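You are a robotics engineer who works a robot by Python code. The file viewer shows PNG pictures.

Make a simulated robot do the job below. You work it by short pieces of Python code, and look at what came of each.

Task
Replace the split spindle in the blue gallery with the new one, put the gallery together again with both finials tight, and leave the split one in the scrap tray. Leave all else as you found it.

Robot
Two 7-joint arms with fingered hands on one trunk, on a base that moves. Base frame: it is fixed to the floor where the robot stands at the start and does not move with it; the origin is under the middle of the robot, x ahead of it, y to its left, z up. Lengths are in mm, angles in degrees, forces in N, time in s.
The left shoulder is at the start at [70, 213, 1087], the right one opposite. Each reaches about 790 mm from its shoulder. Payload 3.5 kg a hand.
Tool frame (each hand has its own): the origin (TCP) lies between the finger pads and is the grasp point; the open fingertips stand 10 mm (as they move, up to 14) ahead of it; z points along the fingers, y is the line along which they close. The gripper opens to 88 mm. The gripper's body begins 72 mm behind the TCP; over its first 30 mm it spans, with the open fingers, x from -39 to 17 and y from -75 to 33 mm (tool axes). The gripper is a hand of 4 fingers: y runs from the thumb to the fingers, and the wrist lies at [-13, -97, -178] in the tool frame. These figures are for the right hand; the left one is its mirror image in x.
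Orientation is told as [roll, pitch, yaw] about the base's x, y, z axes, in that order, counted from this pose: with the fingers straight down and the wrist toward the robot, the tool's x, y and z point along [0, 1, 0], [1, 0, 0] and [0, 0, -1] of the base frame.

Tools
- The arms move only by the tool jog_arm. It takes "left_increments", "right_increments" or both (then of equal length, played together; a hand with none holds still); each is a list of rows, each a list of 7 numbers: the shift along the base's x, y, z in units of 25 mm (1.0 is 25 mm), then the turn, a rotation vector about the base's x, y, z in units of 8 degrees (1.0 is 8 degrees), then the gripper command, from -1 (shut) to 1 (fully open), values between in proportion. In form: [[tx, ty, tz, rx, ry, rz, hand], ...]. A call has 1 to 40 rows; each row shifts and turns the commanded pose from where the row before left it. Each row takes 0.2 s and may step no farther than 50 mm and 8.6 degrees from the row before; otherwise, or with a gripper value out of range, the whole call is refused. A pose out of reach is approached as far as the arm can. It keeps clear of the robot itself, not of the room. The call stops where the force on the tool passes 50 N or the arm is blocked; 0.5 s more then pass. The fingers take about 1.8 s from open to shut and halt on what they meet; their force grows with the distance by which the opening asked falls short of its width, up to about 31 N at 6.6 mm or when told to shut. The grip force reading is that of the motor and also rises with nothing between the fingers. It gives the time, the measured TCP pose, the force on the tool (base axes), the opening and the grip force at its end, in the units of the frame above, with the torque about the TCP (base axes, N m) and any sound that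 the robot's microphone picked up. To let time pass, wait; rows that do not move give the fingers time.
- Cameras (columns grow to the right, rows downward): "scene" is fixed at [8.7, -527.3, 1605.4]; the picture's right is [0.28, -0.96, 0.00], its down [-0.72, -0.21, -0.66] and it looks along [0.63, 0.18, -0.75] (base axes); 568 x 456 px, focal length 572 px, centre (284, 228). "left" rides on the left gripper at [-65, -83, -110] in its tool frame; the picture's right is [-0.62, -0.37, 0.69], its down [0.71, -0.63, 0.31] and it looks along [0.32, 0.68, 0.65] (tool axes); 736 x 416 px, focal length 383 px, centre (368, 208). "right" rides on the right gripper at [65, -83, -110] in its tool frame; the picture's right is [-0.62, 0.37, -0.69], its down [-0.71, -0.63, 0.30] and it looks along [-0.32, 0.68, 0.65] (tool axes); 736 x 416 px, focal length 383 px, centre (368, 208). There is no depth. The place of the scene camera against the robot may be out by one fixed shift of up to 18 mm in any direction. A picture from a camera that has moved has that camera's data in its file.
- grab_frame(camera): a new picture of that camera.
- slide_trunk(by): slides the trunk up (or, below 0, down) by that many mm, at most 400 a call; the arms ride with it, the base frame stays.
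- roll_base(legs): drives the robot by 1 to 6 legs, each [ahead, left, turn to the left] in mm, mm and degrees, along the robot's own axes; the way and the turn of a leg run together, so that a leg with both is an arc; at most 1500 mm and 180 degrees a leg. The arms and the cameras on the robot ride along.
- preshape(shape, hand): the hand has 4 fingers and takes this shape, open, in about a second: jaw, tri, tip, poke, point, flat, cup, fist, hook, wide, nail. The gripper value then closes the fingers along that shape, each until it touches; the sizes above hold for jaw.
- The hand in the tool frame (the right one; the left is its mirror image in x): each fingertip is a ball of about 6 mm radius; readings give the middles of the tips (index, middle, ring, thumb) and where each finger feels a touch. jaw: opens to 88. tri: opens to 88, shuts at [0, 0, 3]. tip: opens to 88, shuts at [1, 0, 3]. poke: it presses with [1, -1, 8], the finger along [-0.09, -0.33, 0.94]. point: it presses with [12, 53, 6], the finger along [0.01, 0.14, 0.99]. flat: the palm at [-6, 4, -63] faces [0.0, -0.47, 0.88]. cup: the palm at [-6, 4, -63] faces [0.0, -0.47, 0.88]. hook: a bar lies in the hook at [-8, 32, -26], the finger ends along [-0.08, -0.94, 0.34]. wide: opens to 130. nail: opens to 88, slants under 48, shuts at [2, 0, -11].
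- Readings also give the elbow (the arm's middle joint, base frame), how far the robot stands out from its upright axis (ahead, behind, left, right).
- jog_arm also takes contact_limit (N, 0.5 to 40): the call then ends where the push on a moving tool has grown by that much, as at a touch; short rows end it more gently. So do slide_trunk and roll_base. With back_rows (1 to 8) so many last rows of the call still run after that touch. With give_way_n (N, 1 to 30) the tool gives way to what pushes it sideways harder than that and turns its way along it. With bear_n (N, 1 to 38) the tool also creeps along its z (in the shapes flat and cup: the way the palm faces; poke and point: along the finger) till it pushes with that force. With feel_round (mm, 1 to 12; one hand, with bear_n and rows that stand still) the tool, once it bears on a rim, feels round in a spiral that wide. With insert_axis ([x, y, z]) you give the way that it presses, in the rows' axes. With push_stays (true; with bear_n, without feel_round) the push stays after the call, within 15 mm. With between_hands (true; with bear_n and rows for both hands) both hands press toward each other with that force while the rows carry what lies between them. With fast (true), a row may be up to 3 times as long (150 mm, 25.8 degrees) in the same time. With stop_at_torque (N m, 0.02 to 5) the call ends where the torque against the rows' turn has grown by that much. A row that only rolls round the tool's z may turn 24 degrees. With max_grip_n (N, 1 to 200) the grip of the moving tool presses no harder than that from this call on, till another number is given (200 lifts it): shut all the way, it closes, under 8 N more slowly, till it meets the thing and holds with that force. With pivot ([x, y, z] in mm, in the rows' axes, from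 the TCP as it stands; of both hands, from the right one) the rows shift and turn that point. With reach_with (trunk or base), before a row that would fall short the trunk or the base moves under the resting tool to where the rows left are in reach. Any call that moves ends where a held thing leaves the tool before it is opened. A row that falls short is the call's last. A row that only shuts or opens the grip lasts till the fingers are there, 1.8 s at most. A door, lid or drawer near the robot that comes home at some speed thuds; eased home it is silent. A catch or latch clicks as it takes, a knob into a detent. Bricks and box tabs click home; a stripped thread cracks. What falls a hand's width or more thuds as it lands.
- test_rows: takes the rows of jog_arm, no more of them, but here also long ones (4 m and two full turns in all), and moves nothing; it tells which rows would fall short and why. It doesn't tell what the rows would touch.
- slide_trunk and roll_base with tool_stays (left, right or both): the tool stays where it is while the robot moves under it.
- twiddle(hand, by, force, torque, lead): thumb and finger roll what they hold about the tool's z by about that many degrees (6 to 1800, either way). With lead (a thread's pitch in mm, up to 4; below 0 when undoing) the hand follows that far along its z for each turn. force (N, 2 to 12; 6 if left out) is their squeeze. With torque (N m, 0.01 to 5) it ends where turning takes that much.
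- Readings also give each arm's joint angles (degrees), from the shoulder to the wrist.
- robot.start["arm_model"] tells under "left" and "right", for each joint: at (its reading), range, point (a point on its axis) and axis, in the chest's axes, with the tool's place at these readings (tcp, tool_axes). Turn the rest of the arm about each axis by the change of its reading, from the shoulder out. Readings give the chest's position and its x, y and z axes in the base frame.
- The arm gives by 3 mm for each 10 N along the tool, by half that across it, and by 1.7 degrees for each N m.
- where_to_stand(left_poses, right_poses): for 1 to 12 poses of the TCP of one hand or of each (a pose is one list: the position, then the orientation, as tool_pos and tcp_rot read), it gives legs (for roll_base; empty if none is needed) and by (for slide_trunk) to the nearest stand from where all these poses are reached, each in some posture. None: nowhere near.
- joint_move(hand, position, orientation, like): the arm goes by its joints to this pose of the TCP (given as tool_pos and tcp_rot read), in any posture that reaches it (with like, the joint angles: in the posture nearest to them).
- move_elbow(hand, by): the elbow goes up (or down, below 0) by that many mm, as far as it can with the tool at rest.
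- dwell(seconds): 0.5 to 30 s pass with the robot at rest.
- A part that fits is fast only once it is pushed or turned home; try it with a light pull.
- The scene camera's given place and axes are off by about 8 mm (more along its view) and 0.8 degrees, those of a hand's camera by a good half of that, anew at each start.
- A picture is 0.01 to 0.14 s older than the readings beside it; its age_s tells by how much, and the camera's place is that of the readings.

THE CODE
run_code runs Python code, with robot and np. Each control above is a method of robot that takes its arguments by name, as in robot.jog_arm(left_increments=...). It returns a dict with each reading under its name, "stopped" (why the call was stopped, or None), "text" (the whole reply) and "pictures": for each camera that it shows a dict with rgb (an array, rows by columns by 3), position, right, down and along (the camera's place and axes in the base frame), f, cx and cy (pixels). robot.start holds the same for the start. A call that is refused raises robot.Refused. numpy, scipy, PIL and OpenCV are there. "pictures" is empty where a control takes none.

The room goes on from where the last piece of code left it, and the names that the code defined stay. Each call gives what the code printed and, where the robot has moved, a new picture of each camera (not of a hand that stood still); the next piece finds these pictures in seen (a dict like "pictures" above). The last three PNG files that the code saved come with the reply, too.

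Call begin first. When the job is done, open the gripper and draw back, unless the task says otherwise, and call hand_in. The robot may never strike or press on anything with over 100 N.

Request:
begin()

```text
The code runs in /workdir/runs/start0.
clock: 0.0
left_tool_pos: [561.8, 21.8, 979.0]
left_tcp_rot: [0.0, 0.2, 0.0]
left_ft_force: [-0.8, 0.4, 1.1]
left_moment: [0.02, 0.0, 0.03]
left_opening: 87.4
left_grasp_force: 0.0
left_shape: jaw
left_fingertips: [[-4.9, 49.3, 1.9], [8.6, 50.3, 3.1], [22.8, 50.5, 0.6], [0.4, -49.8, 0.9]]
left_joint angles: [130.0, 6.9, 60.2, 90.4, 60.5, -2.7, -6.5]
left_elbow: [304.0, 225.0, 1264.2]
right_tool_pos: [367.3, -425.9, 982.9]
right_tcp_rot: [0.1, 0.1, -0.1]
right_ft_force: [0.1, -0.2, -0.9]
right_moment: [0.01, -0.01, -0.03]
right_opening: 87.6
right_grasp_force: 0.1
right_shape: jaw
right_fingertips: [[4.3, 49.5, 2.3], [-9.4, 49.7, 3.0], [-23.0, 49.1, 0.2], [-0.6, -50.0, 1.0]]
right_joint angles: [161.7, 5.3, -63.8, 127.3, -46.9, -11.6, -38.9]
right_elbow: [175.0, -266.0, 1361.1]
trunk travel left (down, up): [-650.0, 190.0]
robot x, y, heading: [-1.8, 1.3, 0.2]
stands out: [626.0, 265.0, 288.0, 489.0]
chest position: [3.4, -0.9, 1085.4]
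chest axes: [[1.0, 0.0, -0.0028], [0.0, 1.0, 0.0011], [0.0028, -0.0011, 1.0]]
at 0 s; pictures: scene, right, left
```

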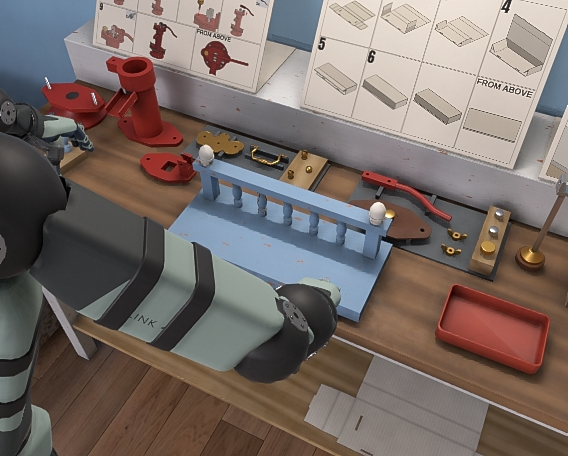

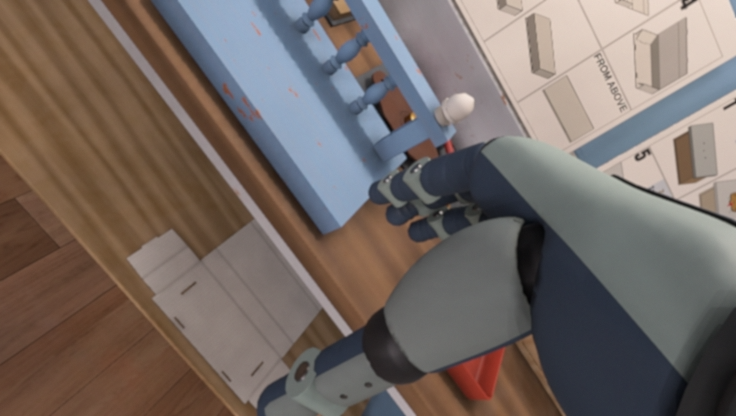

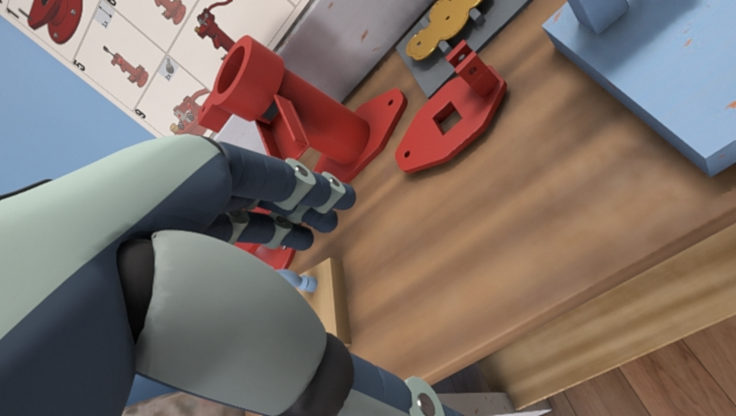

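```python
import numpy as np, cv2, json
from PIL import Image
np.set_printoptions(precision=2, suppress=True)
S=robot.start
print(S.keys())
print(S['arm_model'])
for k,p in S['pictures'].items():
    print(k,{a:b for a,b in p.items() if a!='rgb'})
def crop(p,box,s,name):
    im=Image.fromarray(p['rgb'] if isinstance(p,dict) else p).crop(box)
    im=im.resize((int(im.width*s),int(im.height*s)),Image.LANCZOS); im.save(name); 
crop(S['pictures']['scene'],(150,120,420,330),4,'a.png')
crop(S['pictures']['scene'],(0,0,568,456),2,'b.png')
```

```text
dict_keys(['stopped', 'text', 'clock', 'left_tool_pos', 'left_tcp_rot', 'left_ft_force', 'left_moment', 'left_opening', 'left_grasp_force', 'left_shape', 'left_fingertips', 'left_joint angles', 'left_elbow', 'right_tool_pos', 'right_tcp_rot', 'right_ft_force', 'right_moment', 'right_opening', 'right_grasp_force', 'right_shape', 'right_fingertips', 'right_joint angles', 'right_elbow', 'trunk travel left (down, up)', 'robot x, y, heading', 'stands out', 'chest position', 'chest axes', 'pictures', 'arm_model'])
{'left': {'at': [130.0, 6.87, 60.17, 90.38, 60.5, -2.69, -6.54], 'range': [[-66.0, 170.0], [-23.0, 147.0], [-147.0, 147.0], [2.0, 144.0], [-84.0, 84.0], [-115.0, 115.0], [-172.0, 172.0]], 'point': [[67.0, 146.6, 0.2], [67.0, 214.1, 0.1], [134.2, 224.7, 56.8], [302.5, 224.7, 180.0], [412.0, 36.9, 128.3], [458.4, 37.2, 72.9], [491.8, 37.2, 29.1]], 'axis': [[0.0, -1.0, 0.0011], [-0.645, 0.0008, 0.7642], [-0.7587, -0.1203, -0.6402], [0.514, 0.4931, -0.7019], [0.7613, 0.1146, 0.6381], [0.0908, -0.9934, 0.0701], [-0.6055, 0.0008, 0.7958]], 'slides': [False, False, False, False, False, False, False], 'tcp': [556.2, 24.4, -104.5], 'tool_axes': [[-0.0002, 1.0, -0.0011], [1.0, 0.0002, 0.0046], [0.0046, -0.0011, -1.0]]}, 'right': {'at':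 [161.71, 5.3, -63.78, 127.35, -46.89, -11.55, -38.9], 'range': [[-66.0, 170.0], [-23.0, 147.0], [-147.0, 147.0], [2.0, 144.0], [-84.0, 84.0], [-115.0, 115.0], [-172.0, 172.0]], 'point': [[67.0, -144.2, 0.5], [67.0, -211.7, 0.6], [94.4, -219.8, 84.4], [169.9, -264.5, 273.6], [211.7, -427.4, 126.4], [263.5, -436.5, 76.9], [296.8, -436.6, 33.1]], 'axis': [[0.0, -1.0, 0.0011], [0.9503, -0.0003, -0.3113], [0.3099, -0.0913, 0.9464], [0.8652, 0.4397, -0.2409], [-0.4855, 0.6146, -0.6217], [-0.4998, -0.7786, -0.3794], [0.6055, -0.001, -0.7958]], 'slides': [False, False, False, False, False, False, False], 'tcp': [361.2, -424.1, -100.5], 'tool_axes': [[0.0001, 1.0, -0.0012], [1.0, -0.0001, 0.0046], [0.0046, -0.0012, -1.0]]}}
scene {'position': array([   8.7, -527.3, 1605.4]), 'right': array([ 0.28, -0.96,  0.  ]), 'down': array([-0.72, -0.21, -0.66]), 'along': array([ 0.63,  0.18, -0.75]), 'f': 571.9, 'cx': 284.0, 'cy': 228.0, 'age_s': 0.04}
right {'position': array([ 285.3, -360.1, 1093.9]), 'right': array([ 0.37, -0.62,  0.69]), 'down': array([-0.63, -0.71, -0.31]), 'along': array([ 0.68, -0.32, -0.65]), 'f': 383.4, 'cx': 368.0, 'cy': 208.0, 'age_s': 0.027}
left {'position': array([ 478.3,  -42.9, 1089.4]), 'right': array([-0.37, -0.62, -0.69]), 'down': array([-0.63,  0.72, -0.3 ]), 'along': array([ 0.68,  0.32, -0.65]), 'f': 383.4, 'cx': 368.0, 'cy': 208.0, 'age_s': 0.028}
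at 0 s; pictures: a.png, b.png
```

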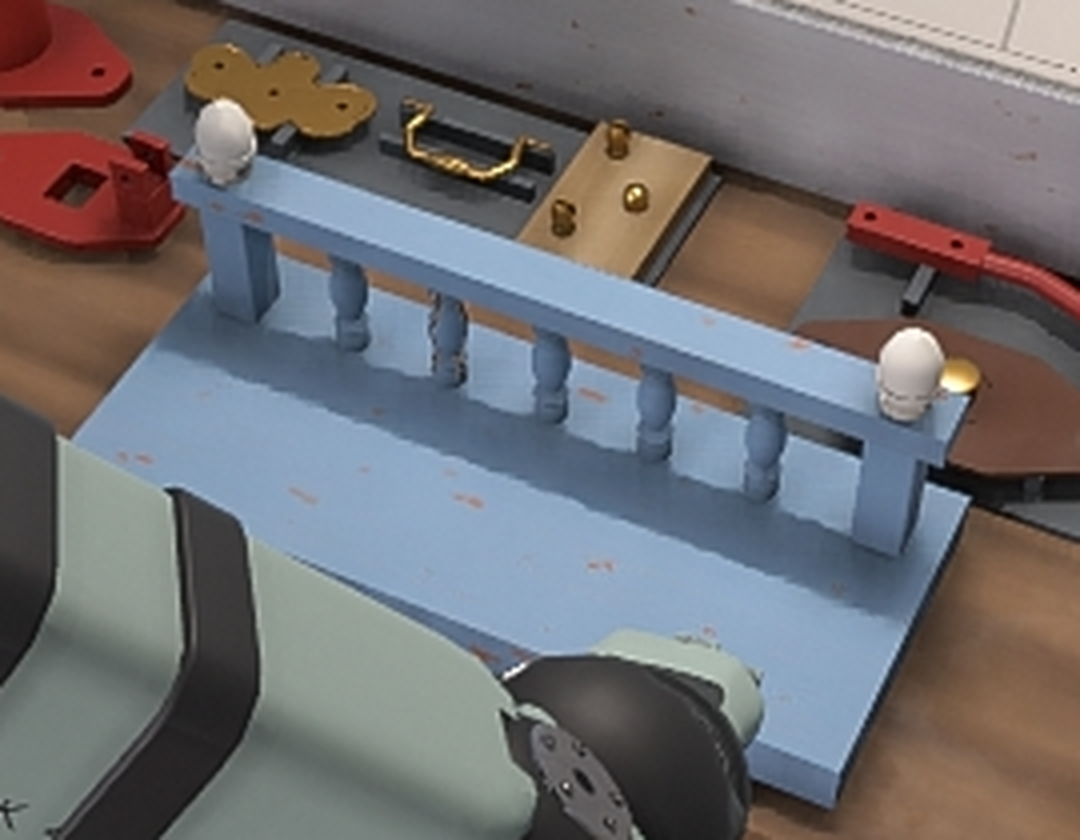

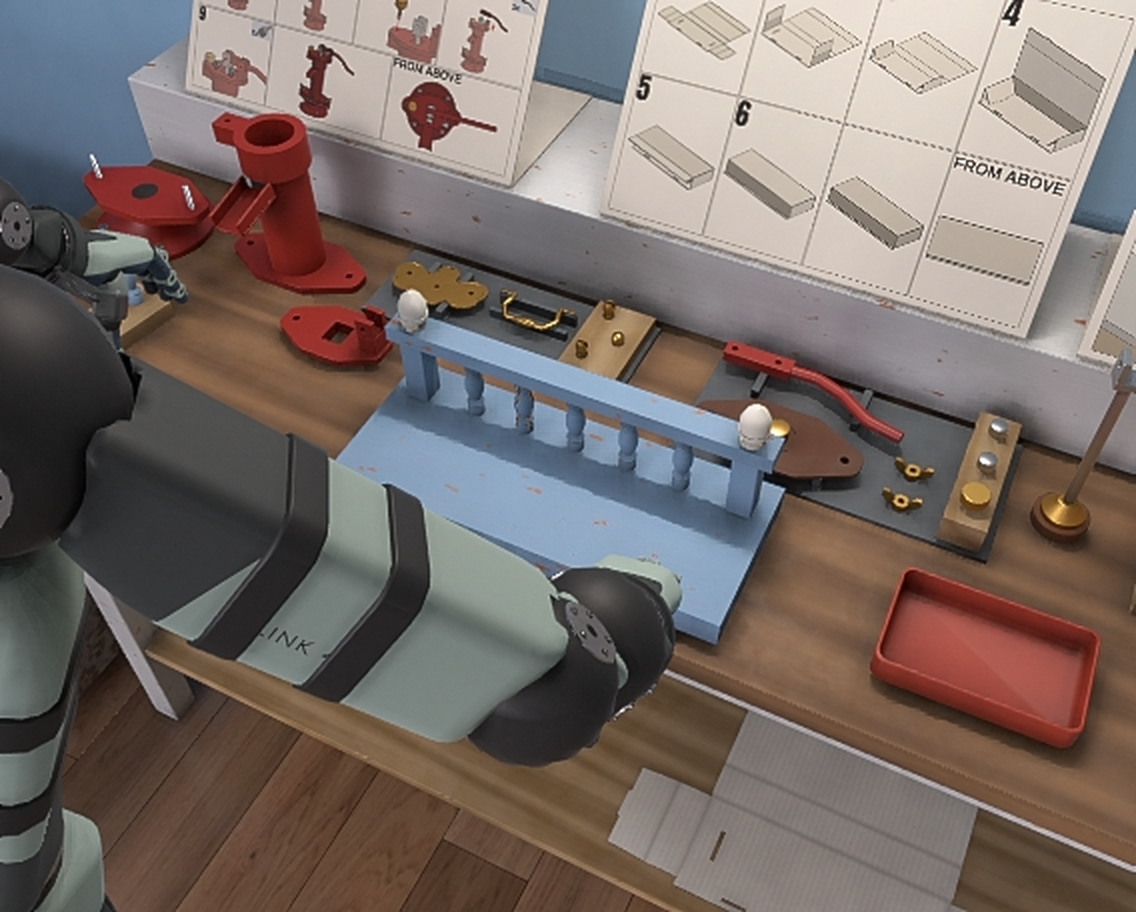

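```python
np.set_printoptions(precision=3, suppress=True)
def ray(p,u,v):
    d=np.array(p['along'])+np.array(p['right'])*(u-p['cx'])/p['f']+np.array(p['down'])*(v-p['cy'])/p['f']
    return np.array(p['position'],float), d/np.linalg.norm(d)
def tri(*obs):
    A=np.zeros((3,3));b=np.zeros(3);rs=[]
    for p,u,v in obs:
        o,d=ray(p,u,v);M=np.eye(3)-np.outer(d,d);A+=M;b+=M@o;rs.append((o,M))
    x=np.linalg.solve(A,b)
    return x,[round(float(np.linalg.norm(M@(x-o))),1) for o,M in rs]
def onz(p,u,v,z):
    o,d=ray(p,u,v);return o+d*(z-o[2])/d[2]
def proj(p,X):
    r=np.array(X,float)-p['position'];z=r@p['along']
    return np.array([p['cx']+p['f']*(r@p['right'])/z,p['cy']+p['f']*(r@p['down'])/z])
P0=S['pictures']
for k,p in P0.items():
    print(k,{a:b for a,b in p.items() if a!='rgb'})
sc,rc,lc=P0['scene'],P0['right'],P0['left']
print('R finial',tri((sc,377.5,211),(rc,460,105)))
print('FR corner top',tri((sc,359.5,312.5),(rc,341,226)))
print('FR corner bot',tri((sc,358.5,321.5),(rc,324,235)))
crop(rc,(250,0,550,260),4,'a.png')
crop(lc,(436,0,736,260),4,'b.png')
crop(lc,(230,200,400,380),5,'c.png')
```

```text
scene {'position': array([   8.7, -527.3, 1605.4]), 'right': array([ 0.28, -0.96,  0.  ]), 'down': array([-0.723, -0.211, -0.658]), 'along': array([ 0.632,  0.184, -0.753]), 'f': 571.9, 'cx': 284.0, 'cy': 228.0, 'age_s': 0.04}
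right {'position': array([ 285.3, -360.1, 1093.9]), 'right': array([ 0.369, -0.621,  0.691]), 'down': array([-0.63 , -0.715, -0.305]), 'along': array([ 0.683, -0.322, -0.655]), 'f': 383.4, 'cx': 368.0, 'cy': 208.0, 'age_s': 0.027}
left {'position': array([ 478.3,  -42.9, 1089.4]), 'right': array([-0.369, -0.619, -0.693]), 'down': array([-0.629,  0.715, -0.304]), 'along': array([ 0.684,  0.324, -0.654]), 'f': 383.4, 'cx': 368.0, 'cy': 208.0, 'age_s': 0.028}
R finial (array([ 673.277, -486.218,  918.656]), [12.0, 12.0])
FR corner top (array([ 562.779, -500.344,  772.238]), [3.1, 3.1])
FR corner bot (array([ 564.452, -502.019,  738.252]), [1.4, 1.4])
at 0 s; pictures: a.png, b.png, c.png
```

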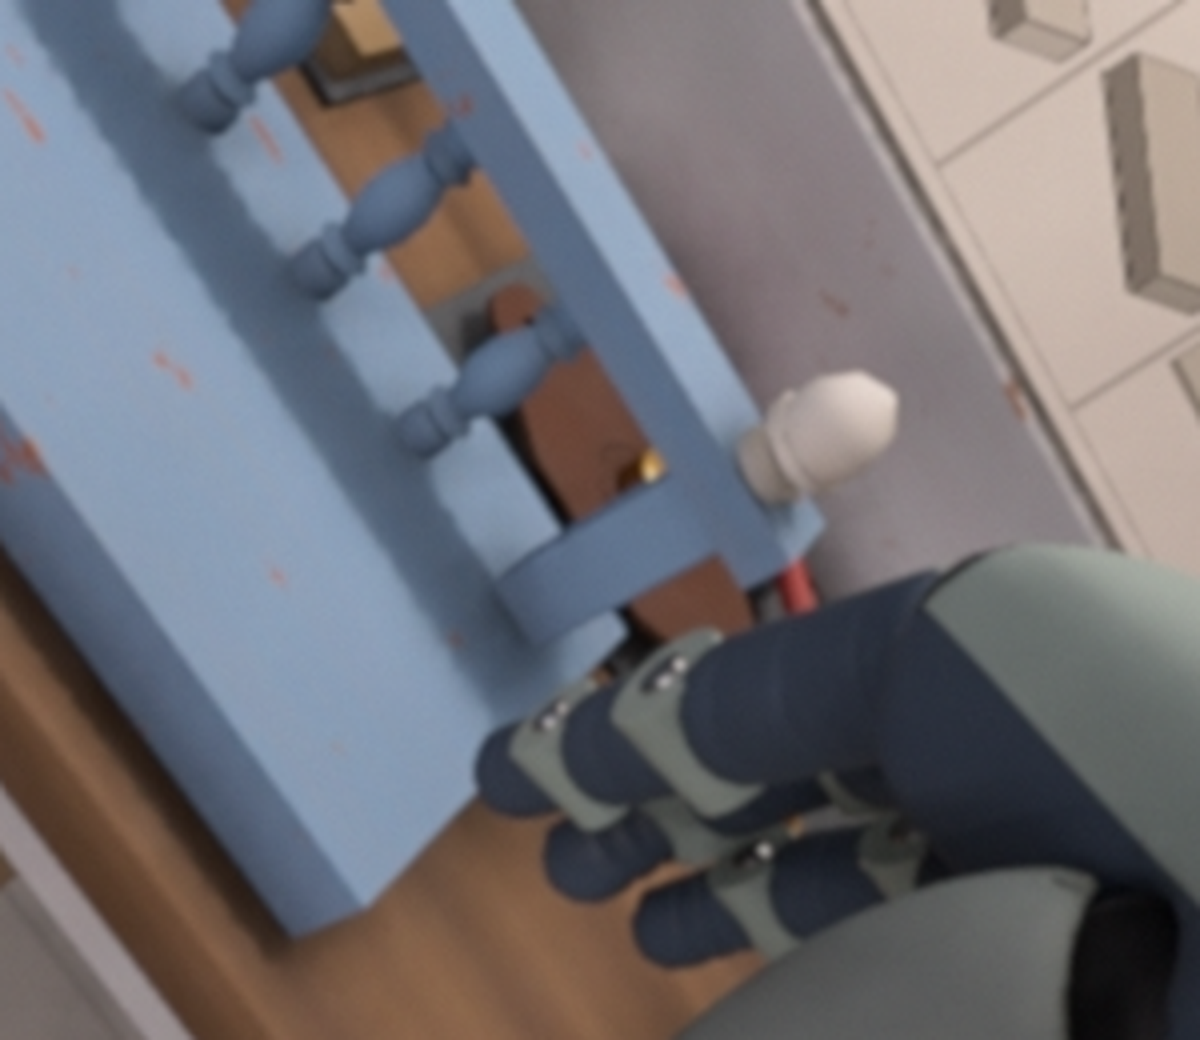

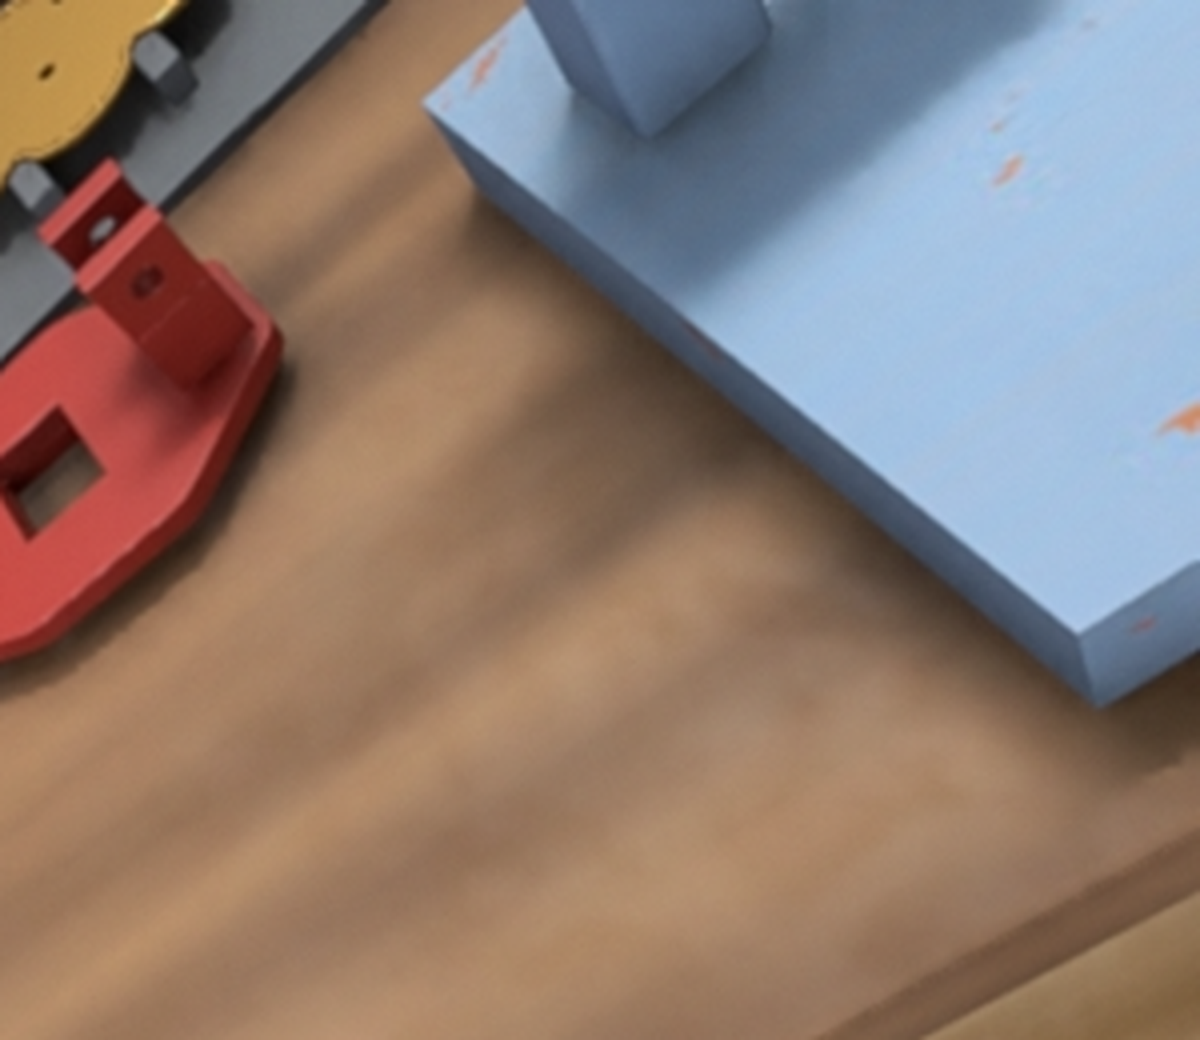

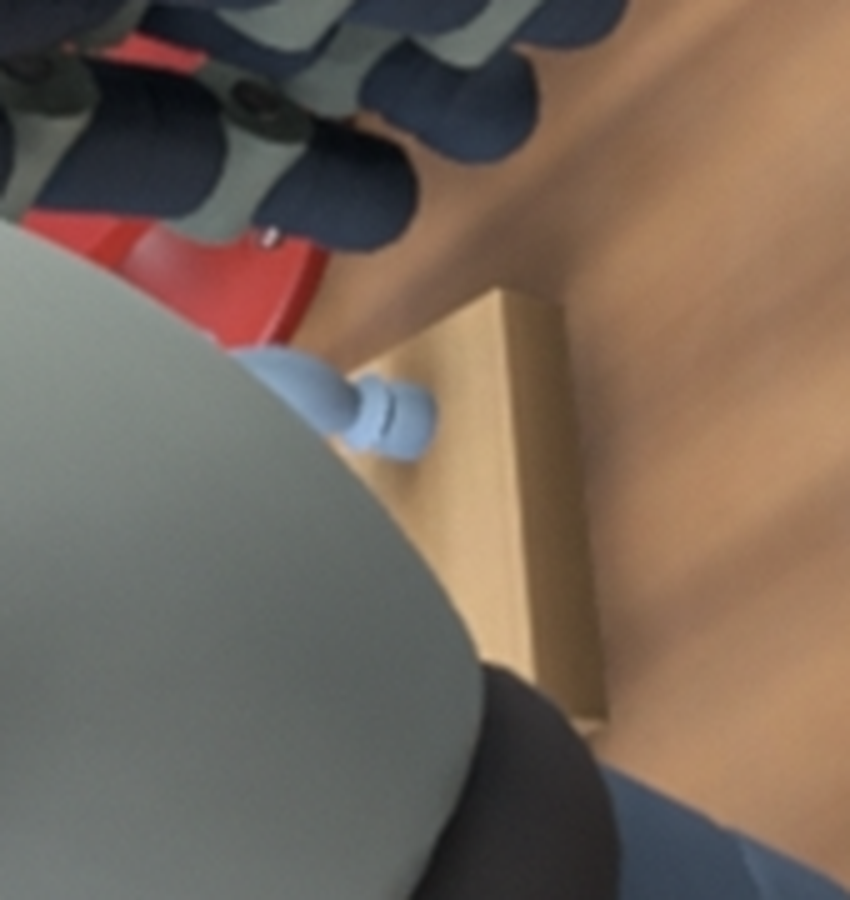

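```python
from scipy.spatial.transform import Rotation as Rot
R0=np.array([[0,1,0],[1,0,0],[0,0,-1.]]).T
def Rof(rpy): return Rot.from_euler('xyz',rpy,degrees=True).as_matrix()@R0
def rpyof(R): return Rot.from_matrix(R@R0.T).as_euler('xyz',degrees=True)
for n,(u,v) in dict(BL=(201.5,188),BR=(392,244),FR=(359.5,312.5)).items(): print(n,onz(sc,u,v,772))
print('left cam BL',onz(lc,542,26,772),'FL',onz(lc,706,158,772))
print('BL',tri((sc,201.5,188),(lc,542,26)))
for n,(u,v) in dict(t1=(453,286),t2=(550,315),t3=(540,370),t4=(436,335)).items(): print(n,onz(sc,u,v,770))
print('spare',onz(lc,312,284,775),'block',onz(lc,330,258,775),onz(lc,337,343,775))
print('block',tri((sc,86,149),(lc,330,258)))
for n,(u,v) in dict(Lf=(206,148),Rf=(377.5,204)).items(): print(n,onz(sc,u,v,890))
print('edge',onz(sc,568,425,750),onz(sc,335,332,750), onz(lc,736,207,750),onz(lc,450,375,750))
```

```text
BL [ 765.366 -129.531  772.   ]
BR [ 726.419 -530.528  772.   ]
FR [ 559.425 -501.503  772.   ]
left cam BL [ 792.318 -157.206  772.   ] FL [ 592.454 -124.608  772.   ]
BL (array([ 745.054, -142.915,  807.358]), [8.8, 8.8])
t1 [ 662.052 -650.475  770.   ]
t2 [ 647.091 -815.572  770.   ]
t3 [ 535.167 -798.844  770.   ]
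t4 [ 553.016 -632.56   770.   ]
spare [792.868 242.462 775.   ] block [799.623 197.968 775.   ] [697.873 236.313 775.   ]
block (array([1191.571,  490.572,  381.542]), [8.3, 8.3])
Lf [ 760.567 -154.293  890.   ]
Rf [ 706.753 -491.701  890.   ]
edge [ 464.212 -846.126  750.   ] [ 523.515 -468.235  750.   ] [ 563.6  -113.04  750.  ] [598.483 139.822 750.   ]
at 0 s; pictures: none, as the robot has not moved
```

```python
st=dict(S); G={'left':1.0,'right':1.0}
def upd(r,show=True,hands=('left','right')):
    global st
    st.update({k:v for k,v in r.items() if k!='pictures'})
    if show:
        print('t',r.get('clock'),'stopped:',r.get('stopped'))
        for h in hands:
            if h+'_tool_pos' in r:
                print(' ',h,'p',r[h+'_tool_pos'],'r',r[h+'_tcp_rot'],'F',r[h+'_ft_force'],'M',r[h+'_moment'],'op',r[h+'_opening'],'gf',r[h+'_grasp_force'])
        known=('_tool_pos','_tcp_rot','_ft_force','_moment','_opening','_grasp_force','_shape','_fingertips','_joint angles','_elbow')
        for k,v in r.items():
            if k in('stopped','text','clock','pictures','trunk travel left (down, up)','robot x, y, heading','stands out','chest position','chest axes') or k.endswith(known): continue
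            print('   ',k,':',v)
    return r
def pos(h): return np.array(st[h+'_tool_pos'],float)
def rot(h): return Rof(st[h+'_tcp_rot'])
def mkrows(h,p=None,rpy=None,g=None,step=30,astep=7,n=None,d=None):
    dp=np.array(d,float) if d is not None else (np.zeros(3) if p is None else np.array(p,float)-pos(h))
    if rpy is None: rv=np.zeros(3)
    else:
        R=Rof(rpy) if np.shape(rpy)==(3,) else np.array(rpy)
        rv=Rot.from_matrix(R@rot(h).T).as_rotvec(degrees=True)
    m=max(1,int(np.ceil(np.linalg.norm(dp)/step)),int(np.ceil(np.linalg.norm(rv)/astep)))
    if n: m=n
    if g is None: g=G[h]
    return [[*map(float,dp/m/25),*map(float,rv/m/8),float(g)] for _ in range(m)]
def go(h,p=None,rpy=None,g=None,step=30,astep=7,d=None,hold=0,show=True,**kw):
    rows=mkrows(h,p,rpy,g,step,astep,d=d)
    if g is not None: G[h]=g
    rows+= [[0,0,0,0,0,0,float(G[h])]]*hold
    r=None
    for i in range(0,len(rows),40):
        r=robot.jog_arm(**{h+'_increments':rows[i:i+40]},**kw)
        if r['stopped']: break
    return upd(r,show,(h,))
def gval(mm): return float(np.clip(mm/88*2-1,-1,1))
def grab(c):
    r=robot.grab_frame(camera=c); return r['pictures'][c]
r=robot.jog_arm(left_increments=[[-0.6,0.8,0.6,0,0,0,1]]*5,right_increments=[[0,-0.8,0.6,0,0,0,1]]*5); upd(r); print(r['text'])
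```

```text
t 2.3 stopped: None
  left p [486.0, 122.9, 1053.9] r [0.0, 0.2, 0.0] F [0.0, -0.1, -0.7] M [0.02, 0.02, 0.02] op 87.4 gf 0.0
  right p [365.1, -525.6, 1060.5] r [0.1, 0.1, -0.1] F [-1.0, 0.2, -0.8] M [-0.02, -0.02, -0.03] op 87.6 gf 0.0
    left joints allow a turn about the tool's z of : [240.0, -70.0]
    right joints allow a turn about the tool's z of : [230.0, -50.0]
clock: 2.3
left_tool_pos: [486.0, 122.9, 1053.9]
left_tcp_rot: [0.0, 0.2, 0.0]
left_ft_force: [0.0, -0.1, -0.7]
left_moment: [0.02, 0.02, 0.02]
left_opening: 87.4
left_grasp_force: 0.0
left_shape: jaw
left_fingertips: [[-4.9, 49.3, 1.9], [8.6, 50.3, 3.1], [22.8, 50.5, 0.6], [0.4, -49.8, 0.9]]
left_joint angles: [146.6, 28.6, 62.9, 113.0, 67.5, -9.1, -7.9]
left_elbow: [230.9, 332.1, 1307.2]
right_tool_pos: [365.1, -525.6, 1060.5]
right_tcp_rot: [0.1, 0.1, -0.1]
right_ft_force: [-1.0, 0.2, -0.8]
right_moment: [-0.02, -0.02, -0.03]
right_opening: 87.6
right_grasp_force: 0.0
right_shape: jaw
right_fingertips: [[4.3, 49.5, 2.3], [-9.4, 49.7, 3.0], [-23.0, 49.1, 0.2], [-0.6, -50.0, 1.0]]
right_joint angles: [157.9, 14.1, -77.7, 98.3, -65.3, -26.6, -25.0]
right_elbow: [180.8, -312.2, 1343.4]
left joints allow a turn about the tool's z of: [240.0, -70.0]
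right joints allow a turn about the tool's z of: [230.0, -50.0]
trunk travel left (down, up): [-650.0, 190.0]
robot x, y, heading: [-1.8, 1.3, 0.2]
stands out: [549.0, 265.0, 400.0, 585.0]
chest position: [2.9, -0.6, 1085.1]
chest axes: [[1.0, 0.0, -0.0023], [0.0, 1.0, 0.0008], [0.0023, -0.0008, 1.0]]
at 2 s; pictures: scene, right, left
```

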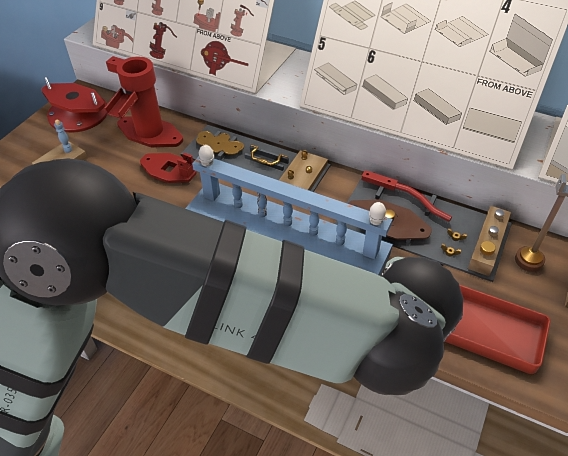

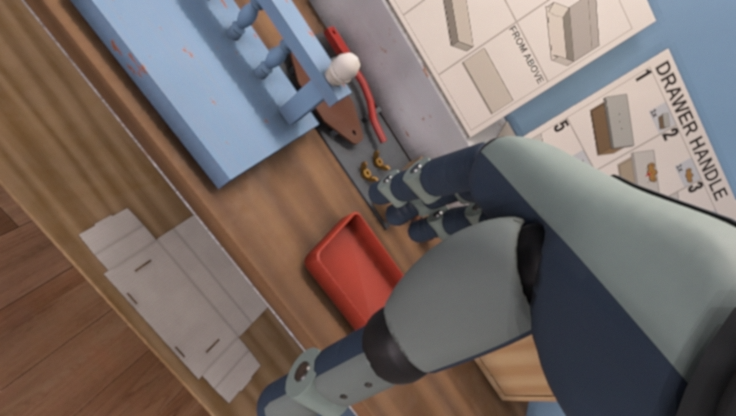

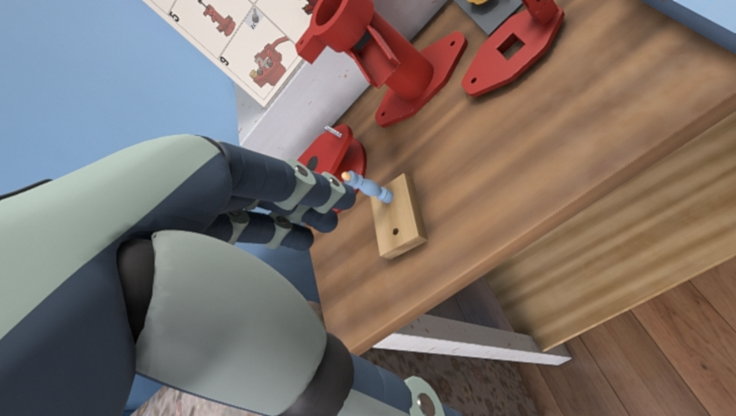

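```python
P1=dict(seen)
crop(P1['left'],(320,150,450,280),7,'a.png')
crop(P1['scene'],(10,90,130,190),7,'b.png')
l1,r1,s1=P1['left'],P1['right'],P1['scene']
print('spare base',tri((lc,312,284),(l1,386,197)), tri((s1,68,149),(l1,386,197)))
print('block corner',tri((lc,330,258),(l1,405,173)))
print('FR',tri((rc,341,226),(r1,230,181)))
print('Rfin',tri((rc,460,105),(r1,345,67)))
```

```text
spare base (array([737.732, 192.164, 830.734]), [0.4, 0.4]) (array([833.577, 231.134, 734.374]), [1.1, 1.1])
block corner (array([737.932, 152.022, 834.593]), [0.5, 0.5])
FR (array([ 516.684, -476.295,  827.294]), [1.5, 1.5])
Rfin (array([ 639.493, -466.258,  939.442]), [1.5, 1.5])
at 2 s; pictures: a.png, b.png
```

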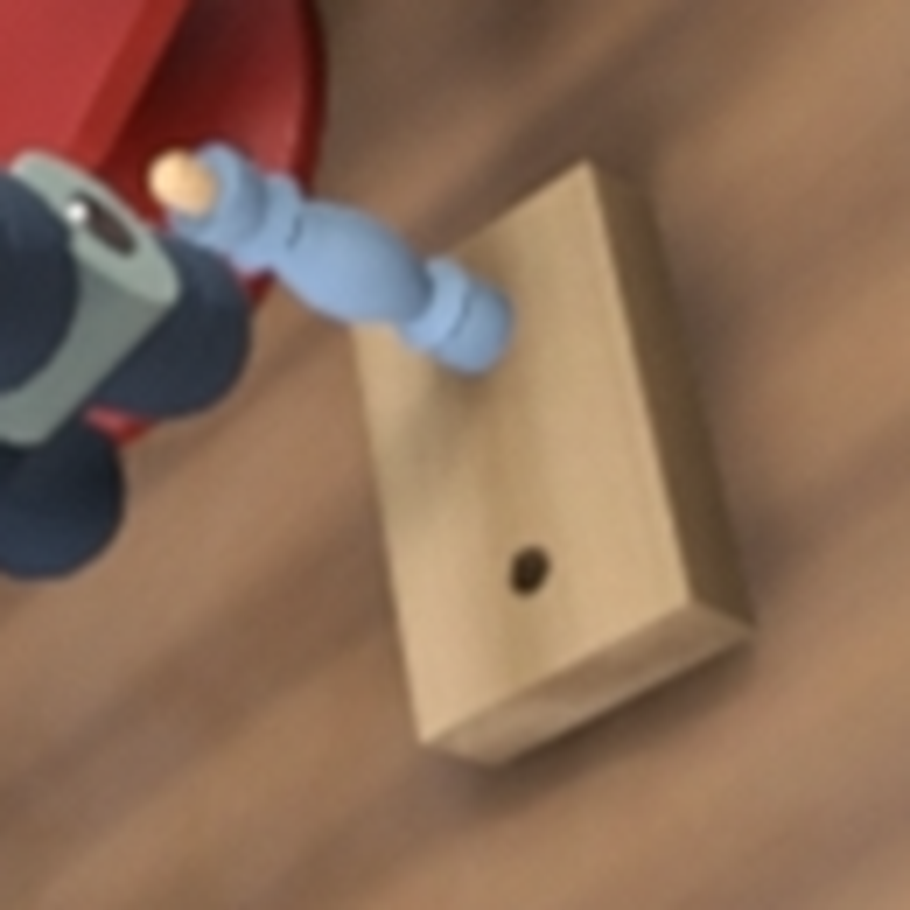

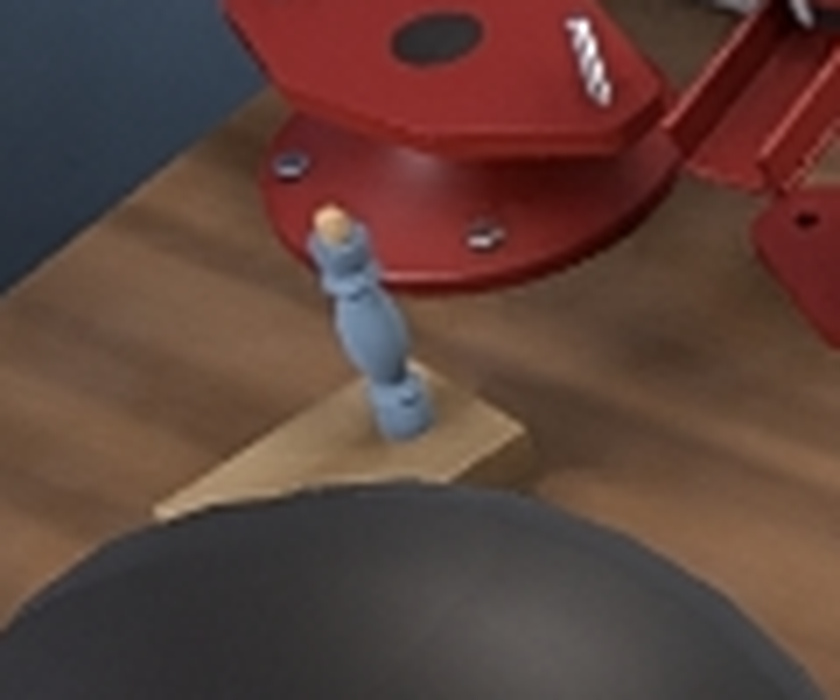

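```python
for n,(u,v) in dict(BL=(201.5,188),BR=(392,244),FR=(359.5,312.5)).items(): print(n,onz(sc,u,v,830))
print('left cam BL',onz(lc,542,26,830),'FL',onz(lc,706,158,830))
for n,(u,v) in dict(t1=(453,286),t2=(550,315),t3=(540,370),t4=(436,335)).items(): print(n,onz(sc,u,v,830))
for n,(u,v) in dict(Lf=(206,148),Rf=(377.5,204)).items(): print(n,onz(sc,u,v,950))
print('edge',onz(sc,568,425,810),onz(sc,335,332,810), onz(lc,736,207,810),onz(lc,450,375,810), onz(l1,736,88,810),onz(l1,345,360,810))
for yaw in (-8,):
  print(robot.where_to_stand(left_poses=[[690,-150,930,0,0,yaw],[680,-250,880,0,0,yaw],[580,-200,830,0,0,yaw]],right_poses=[[640,-466,930,0,0,yaw],[560,-680,860,0,0,yaw],[560,-400,830,0,0,yaw]]))
```

```text
BL [ 712.706 -157.214  830.   ]
BR [ 676.47  -530.303  830.   ]
FR [ 521.097 -503.298  830.   ]
left cam BL [ 734.936 -136.318  830.   ] FL [ 571.594 -109.677  830.   ]
t1 [ 615.127 -641.628  830.   ]
t2 [ 601.241 -794.868  830.   ]
t3 [ 497.355 -779.342  830.   ]
t4 [ 513.922 -625.     830.   ]
Lf [ 697.509 -185.577  950.   ]
Rf [ 648.208 -494.687  950.   ]
edge [ 432.261 -823.763  810.   ] [ 487.405 -472.378  810.   ] [ 548.521 -100.64   810.   ] [577.237 107.52  810.   ] [554.577 -85.686 810.   ] [622.345 369.066 810.   ]
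{'stopped': None, 'text': 'legs: [[150.0, -150.0, 0.0]]\nby: 0.0', 'legs': [[150.0, -150.0, 0.0]], 'by': 0.0, 'pictures': {}}
at 2 s; pictures: scene
```

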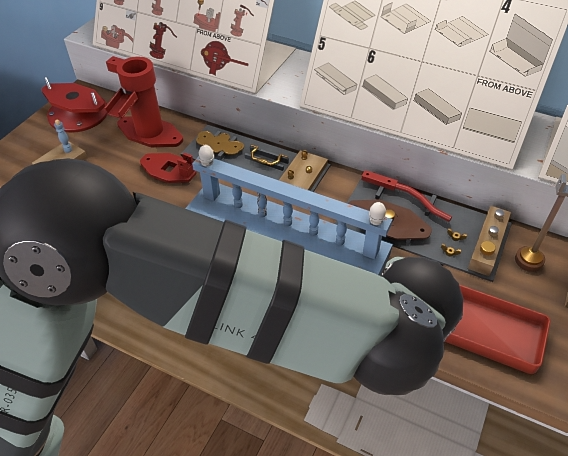

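```python
r=robot.roll_base(legs=[[0,-205,0],[0,0,-9],[130,0,0]]); upd(r); print(r['robot x, y, heading'],r['stands out'])
```

```text
t 6.2 stopped: None
  left p [626.7, -171.8, 1055.5] r [0.1, 0.1, -8.8] F [-0.2, -0.1, 0.9] M [0.04, -0.04, -0.03] op 87.4 gf 0.0
  right p [410.1, -794.6, 1059.7] r [0.1, 0.0, -8.8] F [0.5, 0.5, -0.3] M [-0.05, -0.01, 0.01] op 87.6 gf 0.0
[133.6, -220.9, -9.1] [549.0, 265.0, 400.0, 586.0]
at 6 s; pictures: scene, right, left
```

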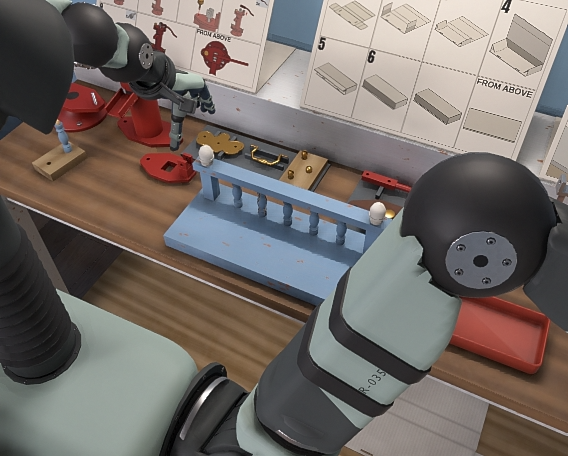

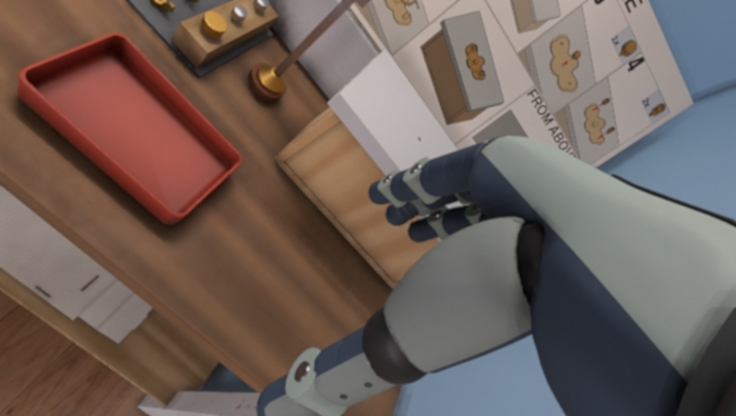

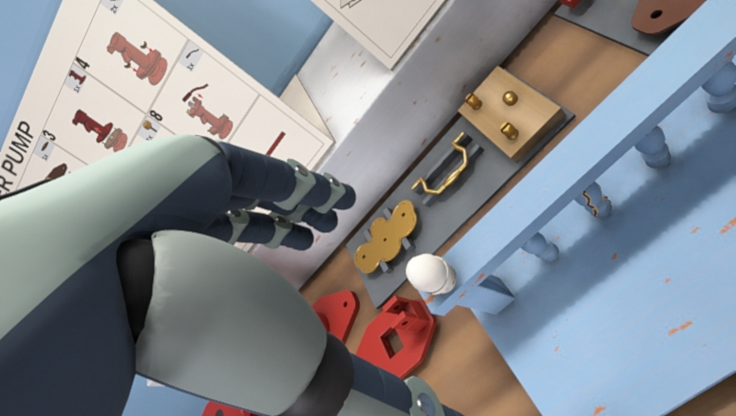

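```python
V={'left':[lc,l1,seen['left']],'right':[rc,r1,seen['right']]}
def snap(h):
    p=grab(h); p=dict(p); p['tp']=pos(h); p['tr']=rot(h); V[h].append(p); return p
def montage(ps,name,cols=2):
    ims=[p['rgb'] if isinstance(p,dict) else p for p in ps]
    while len(ims)%cols: ims.append(np.zeros_like(ims[0]))
    Image.fromarray(np.vstack([np.hstack(ims[i:i+cols]) for i in range(0,len(ims),cols)])).save(name)
for p,o in [((560,-130,1010),(0,0,-9)),((540,-230,960),(0,0,-9)),((540,-330,1000),(0,0,-9)),((560,-260,1030),(0,0,-50))]:
    go('left',p,o,hold=2); snap('left')
montage(V['left'][3:],'a.png')
```

```text
t 7.5 stopped: None
  left p [558.2, -132.6, 1008.5] r [0.1, 0.1, -8.8] F [0.1, -0.4, -0.1] M [0.0, -0.03, 0.0] op 87.4 gf 0.1
    left_mean force : [0.09, 0.2, 0.29]
    right_mean force : [-0.07, 0.07, 0.47]
    left joints allow a turn about the tool's z of : [210.0, -120.0]
t 9.1 stopped: None
  left p [542.2, -231.1, 959.4] r [-0.2, 0.0, -9.2] F [-0.3, 0.4, -0.7] M [-0.01, 0.01, -0.01] op 87.4 gf 0.1
    left_mean force : [0.27, -0.19, 0.21]
    right_mean force : [-0.02, 0.03, -0.05]
    left joints allow a turn about the tool's z of : [200.0, -70.0]
t 10.6 stopped: None
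  left p [537.4, -327.7, 998.8] r [0.0, 0.1, -9.1] F [0.2, 0.7, -0.7] M [-0.01, -0.01, -0.01] op 87.4 gf 0.0
    left_mean force : [0.42, -0.45, 0.26]
    right_mean force : [0.0, 0.12, 0.25]
    left joints allow a turn about the tool's z of : [190.0, -30.0]
t 12.4 stopped: None
  left p [561.0, -260.9, 1031.7] r [0.2, -0.1, -50.1] F [-0.2, 0.2, -1.3] M [0.0, 0.04, -0.01] op 87.4 gf 0.1
    left_mean force : [0.07, -0.17, -0.22]
    right_mean force : [-0.01, -0.02, -0.01]
    left joints allow a turn about the tool's z of : [160.0, -90.0]
at 12 s; pictures: scene, left, a.png
```

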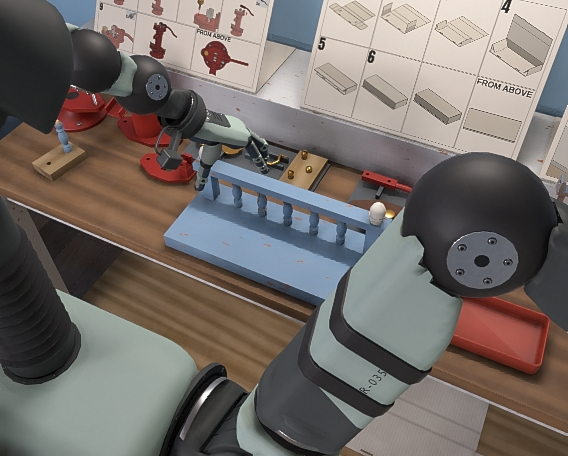

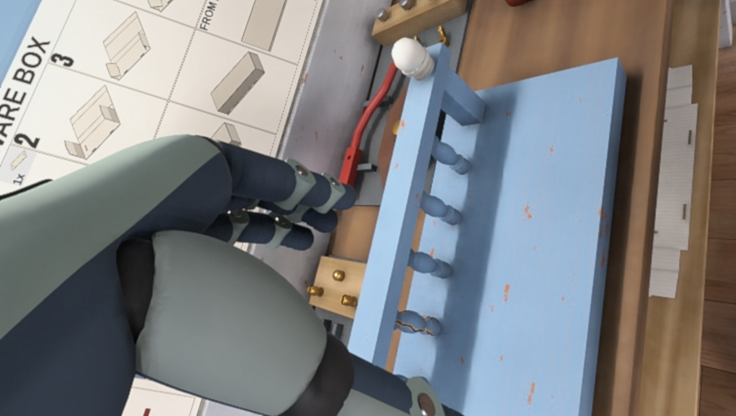

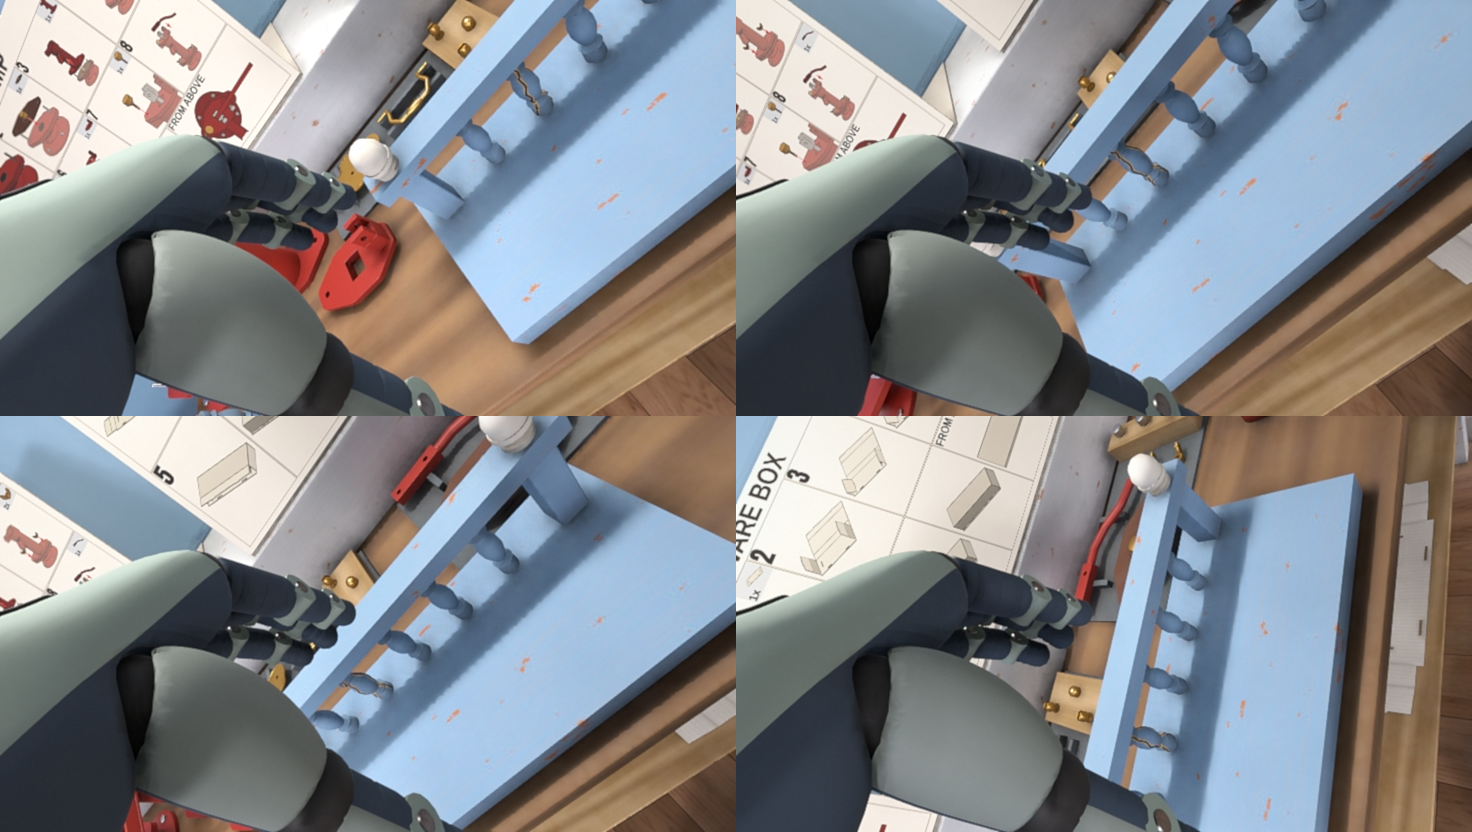

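```python
for p,o in [((600,-160,1040),(0,0,-75)),((570,-130,1020),(0,-20,-35)),((560,-130,1030),(0,0,15)),((560,-40,1030),(0,0,-9))]:
    go('left',p,o,hold=2,show=False); snap('left'); print(pos('left'),st['left_tcp_rot'],st['stopped'])
for p,o in [((480,-560,1030),(0,0,-9)),((510,-460,1000),(0,0,-9)),((520,-370,980),(0,0,-9)),((540,-400,1030),(0,0,35)),((540,-500,1030),(0,-20,20)),((520,-500,1030),(0,0,-30))]:
    go('right',p,o,hold=2,show=False); snap('right'); print(pos('right'),st['right_tcp_rot'],st['stopped'])
montage(V['left'][7:],'a.png'); montage(V['right'][3:],'b.png')
```

```text
[ 602.  -158.2 1041.1] [-0.2, 0.1, -74.6] None
[ 572.1 -131.4 1020.7] [0.4, -19.5, -36.9] None
[ 557.4 -130.4 1029.8] [-0.2, 0.0, 15.4] None
[ 560.7  -41.4 1029.8] [0.3, 0.5, -9.3] None
[ 468.4 -596.3 1034.1] [0.0, 0.0, -8.8] None
[ 477.9 -567.7 1026. ] [0.0, 0.0, -8.8] None
[ 478.2 -567.3 1026. ] [0.0, 0.0, -8.8] None
[ 483.6 -551.1 1027.9] [-0.1, 0.2, -4.7] None
[ 540.5 -501.5 1028.8] [-0.1, -20.0, 20.2] None
[ 534.5 -500.6 1028.7] [2.1, -14.0, 3.8] None
at 29 s; pictures: scene, right, left, a.png, b.png
```

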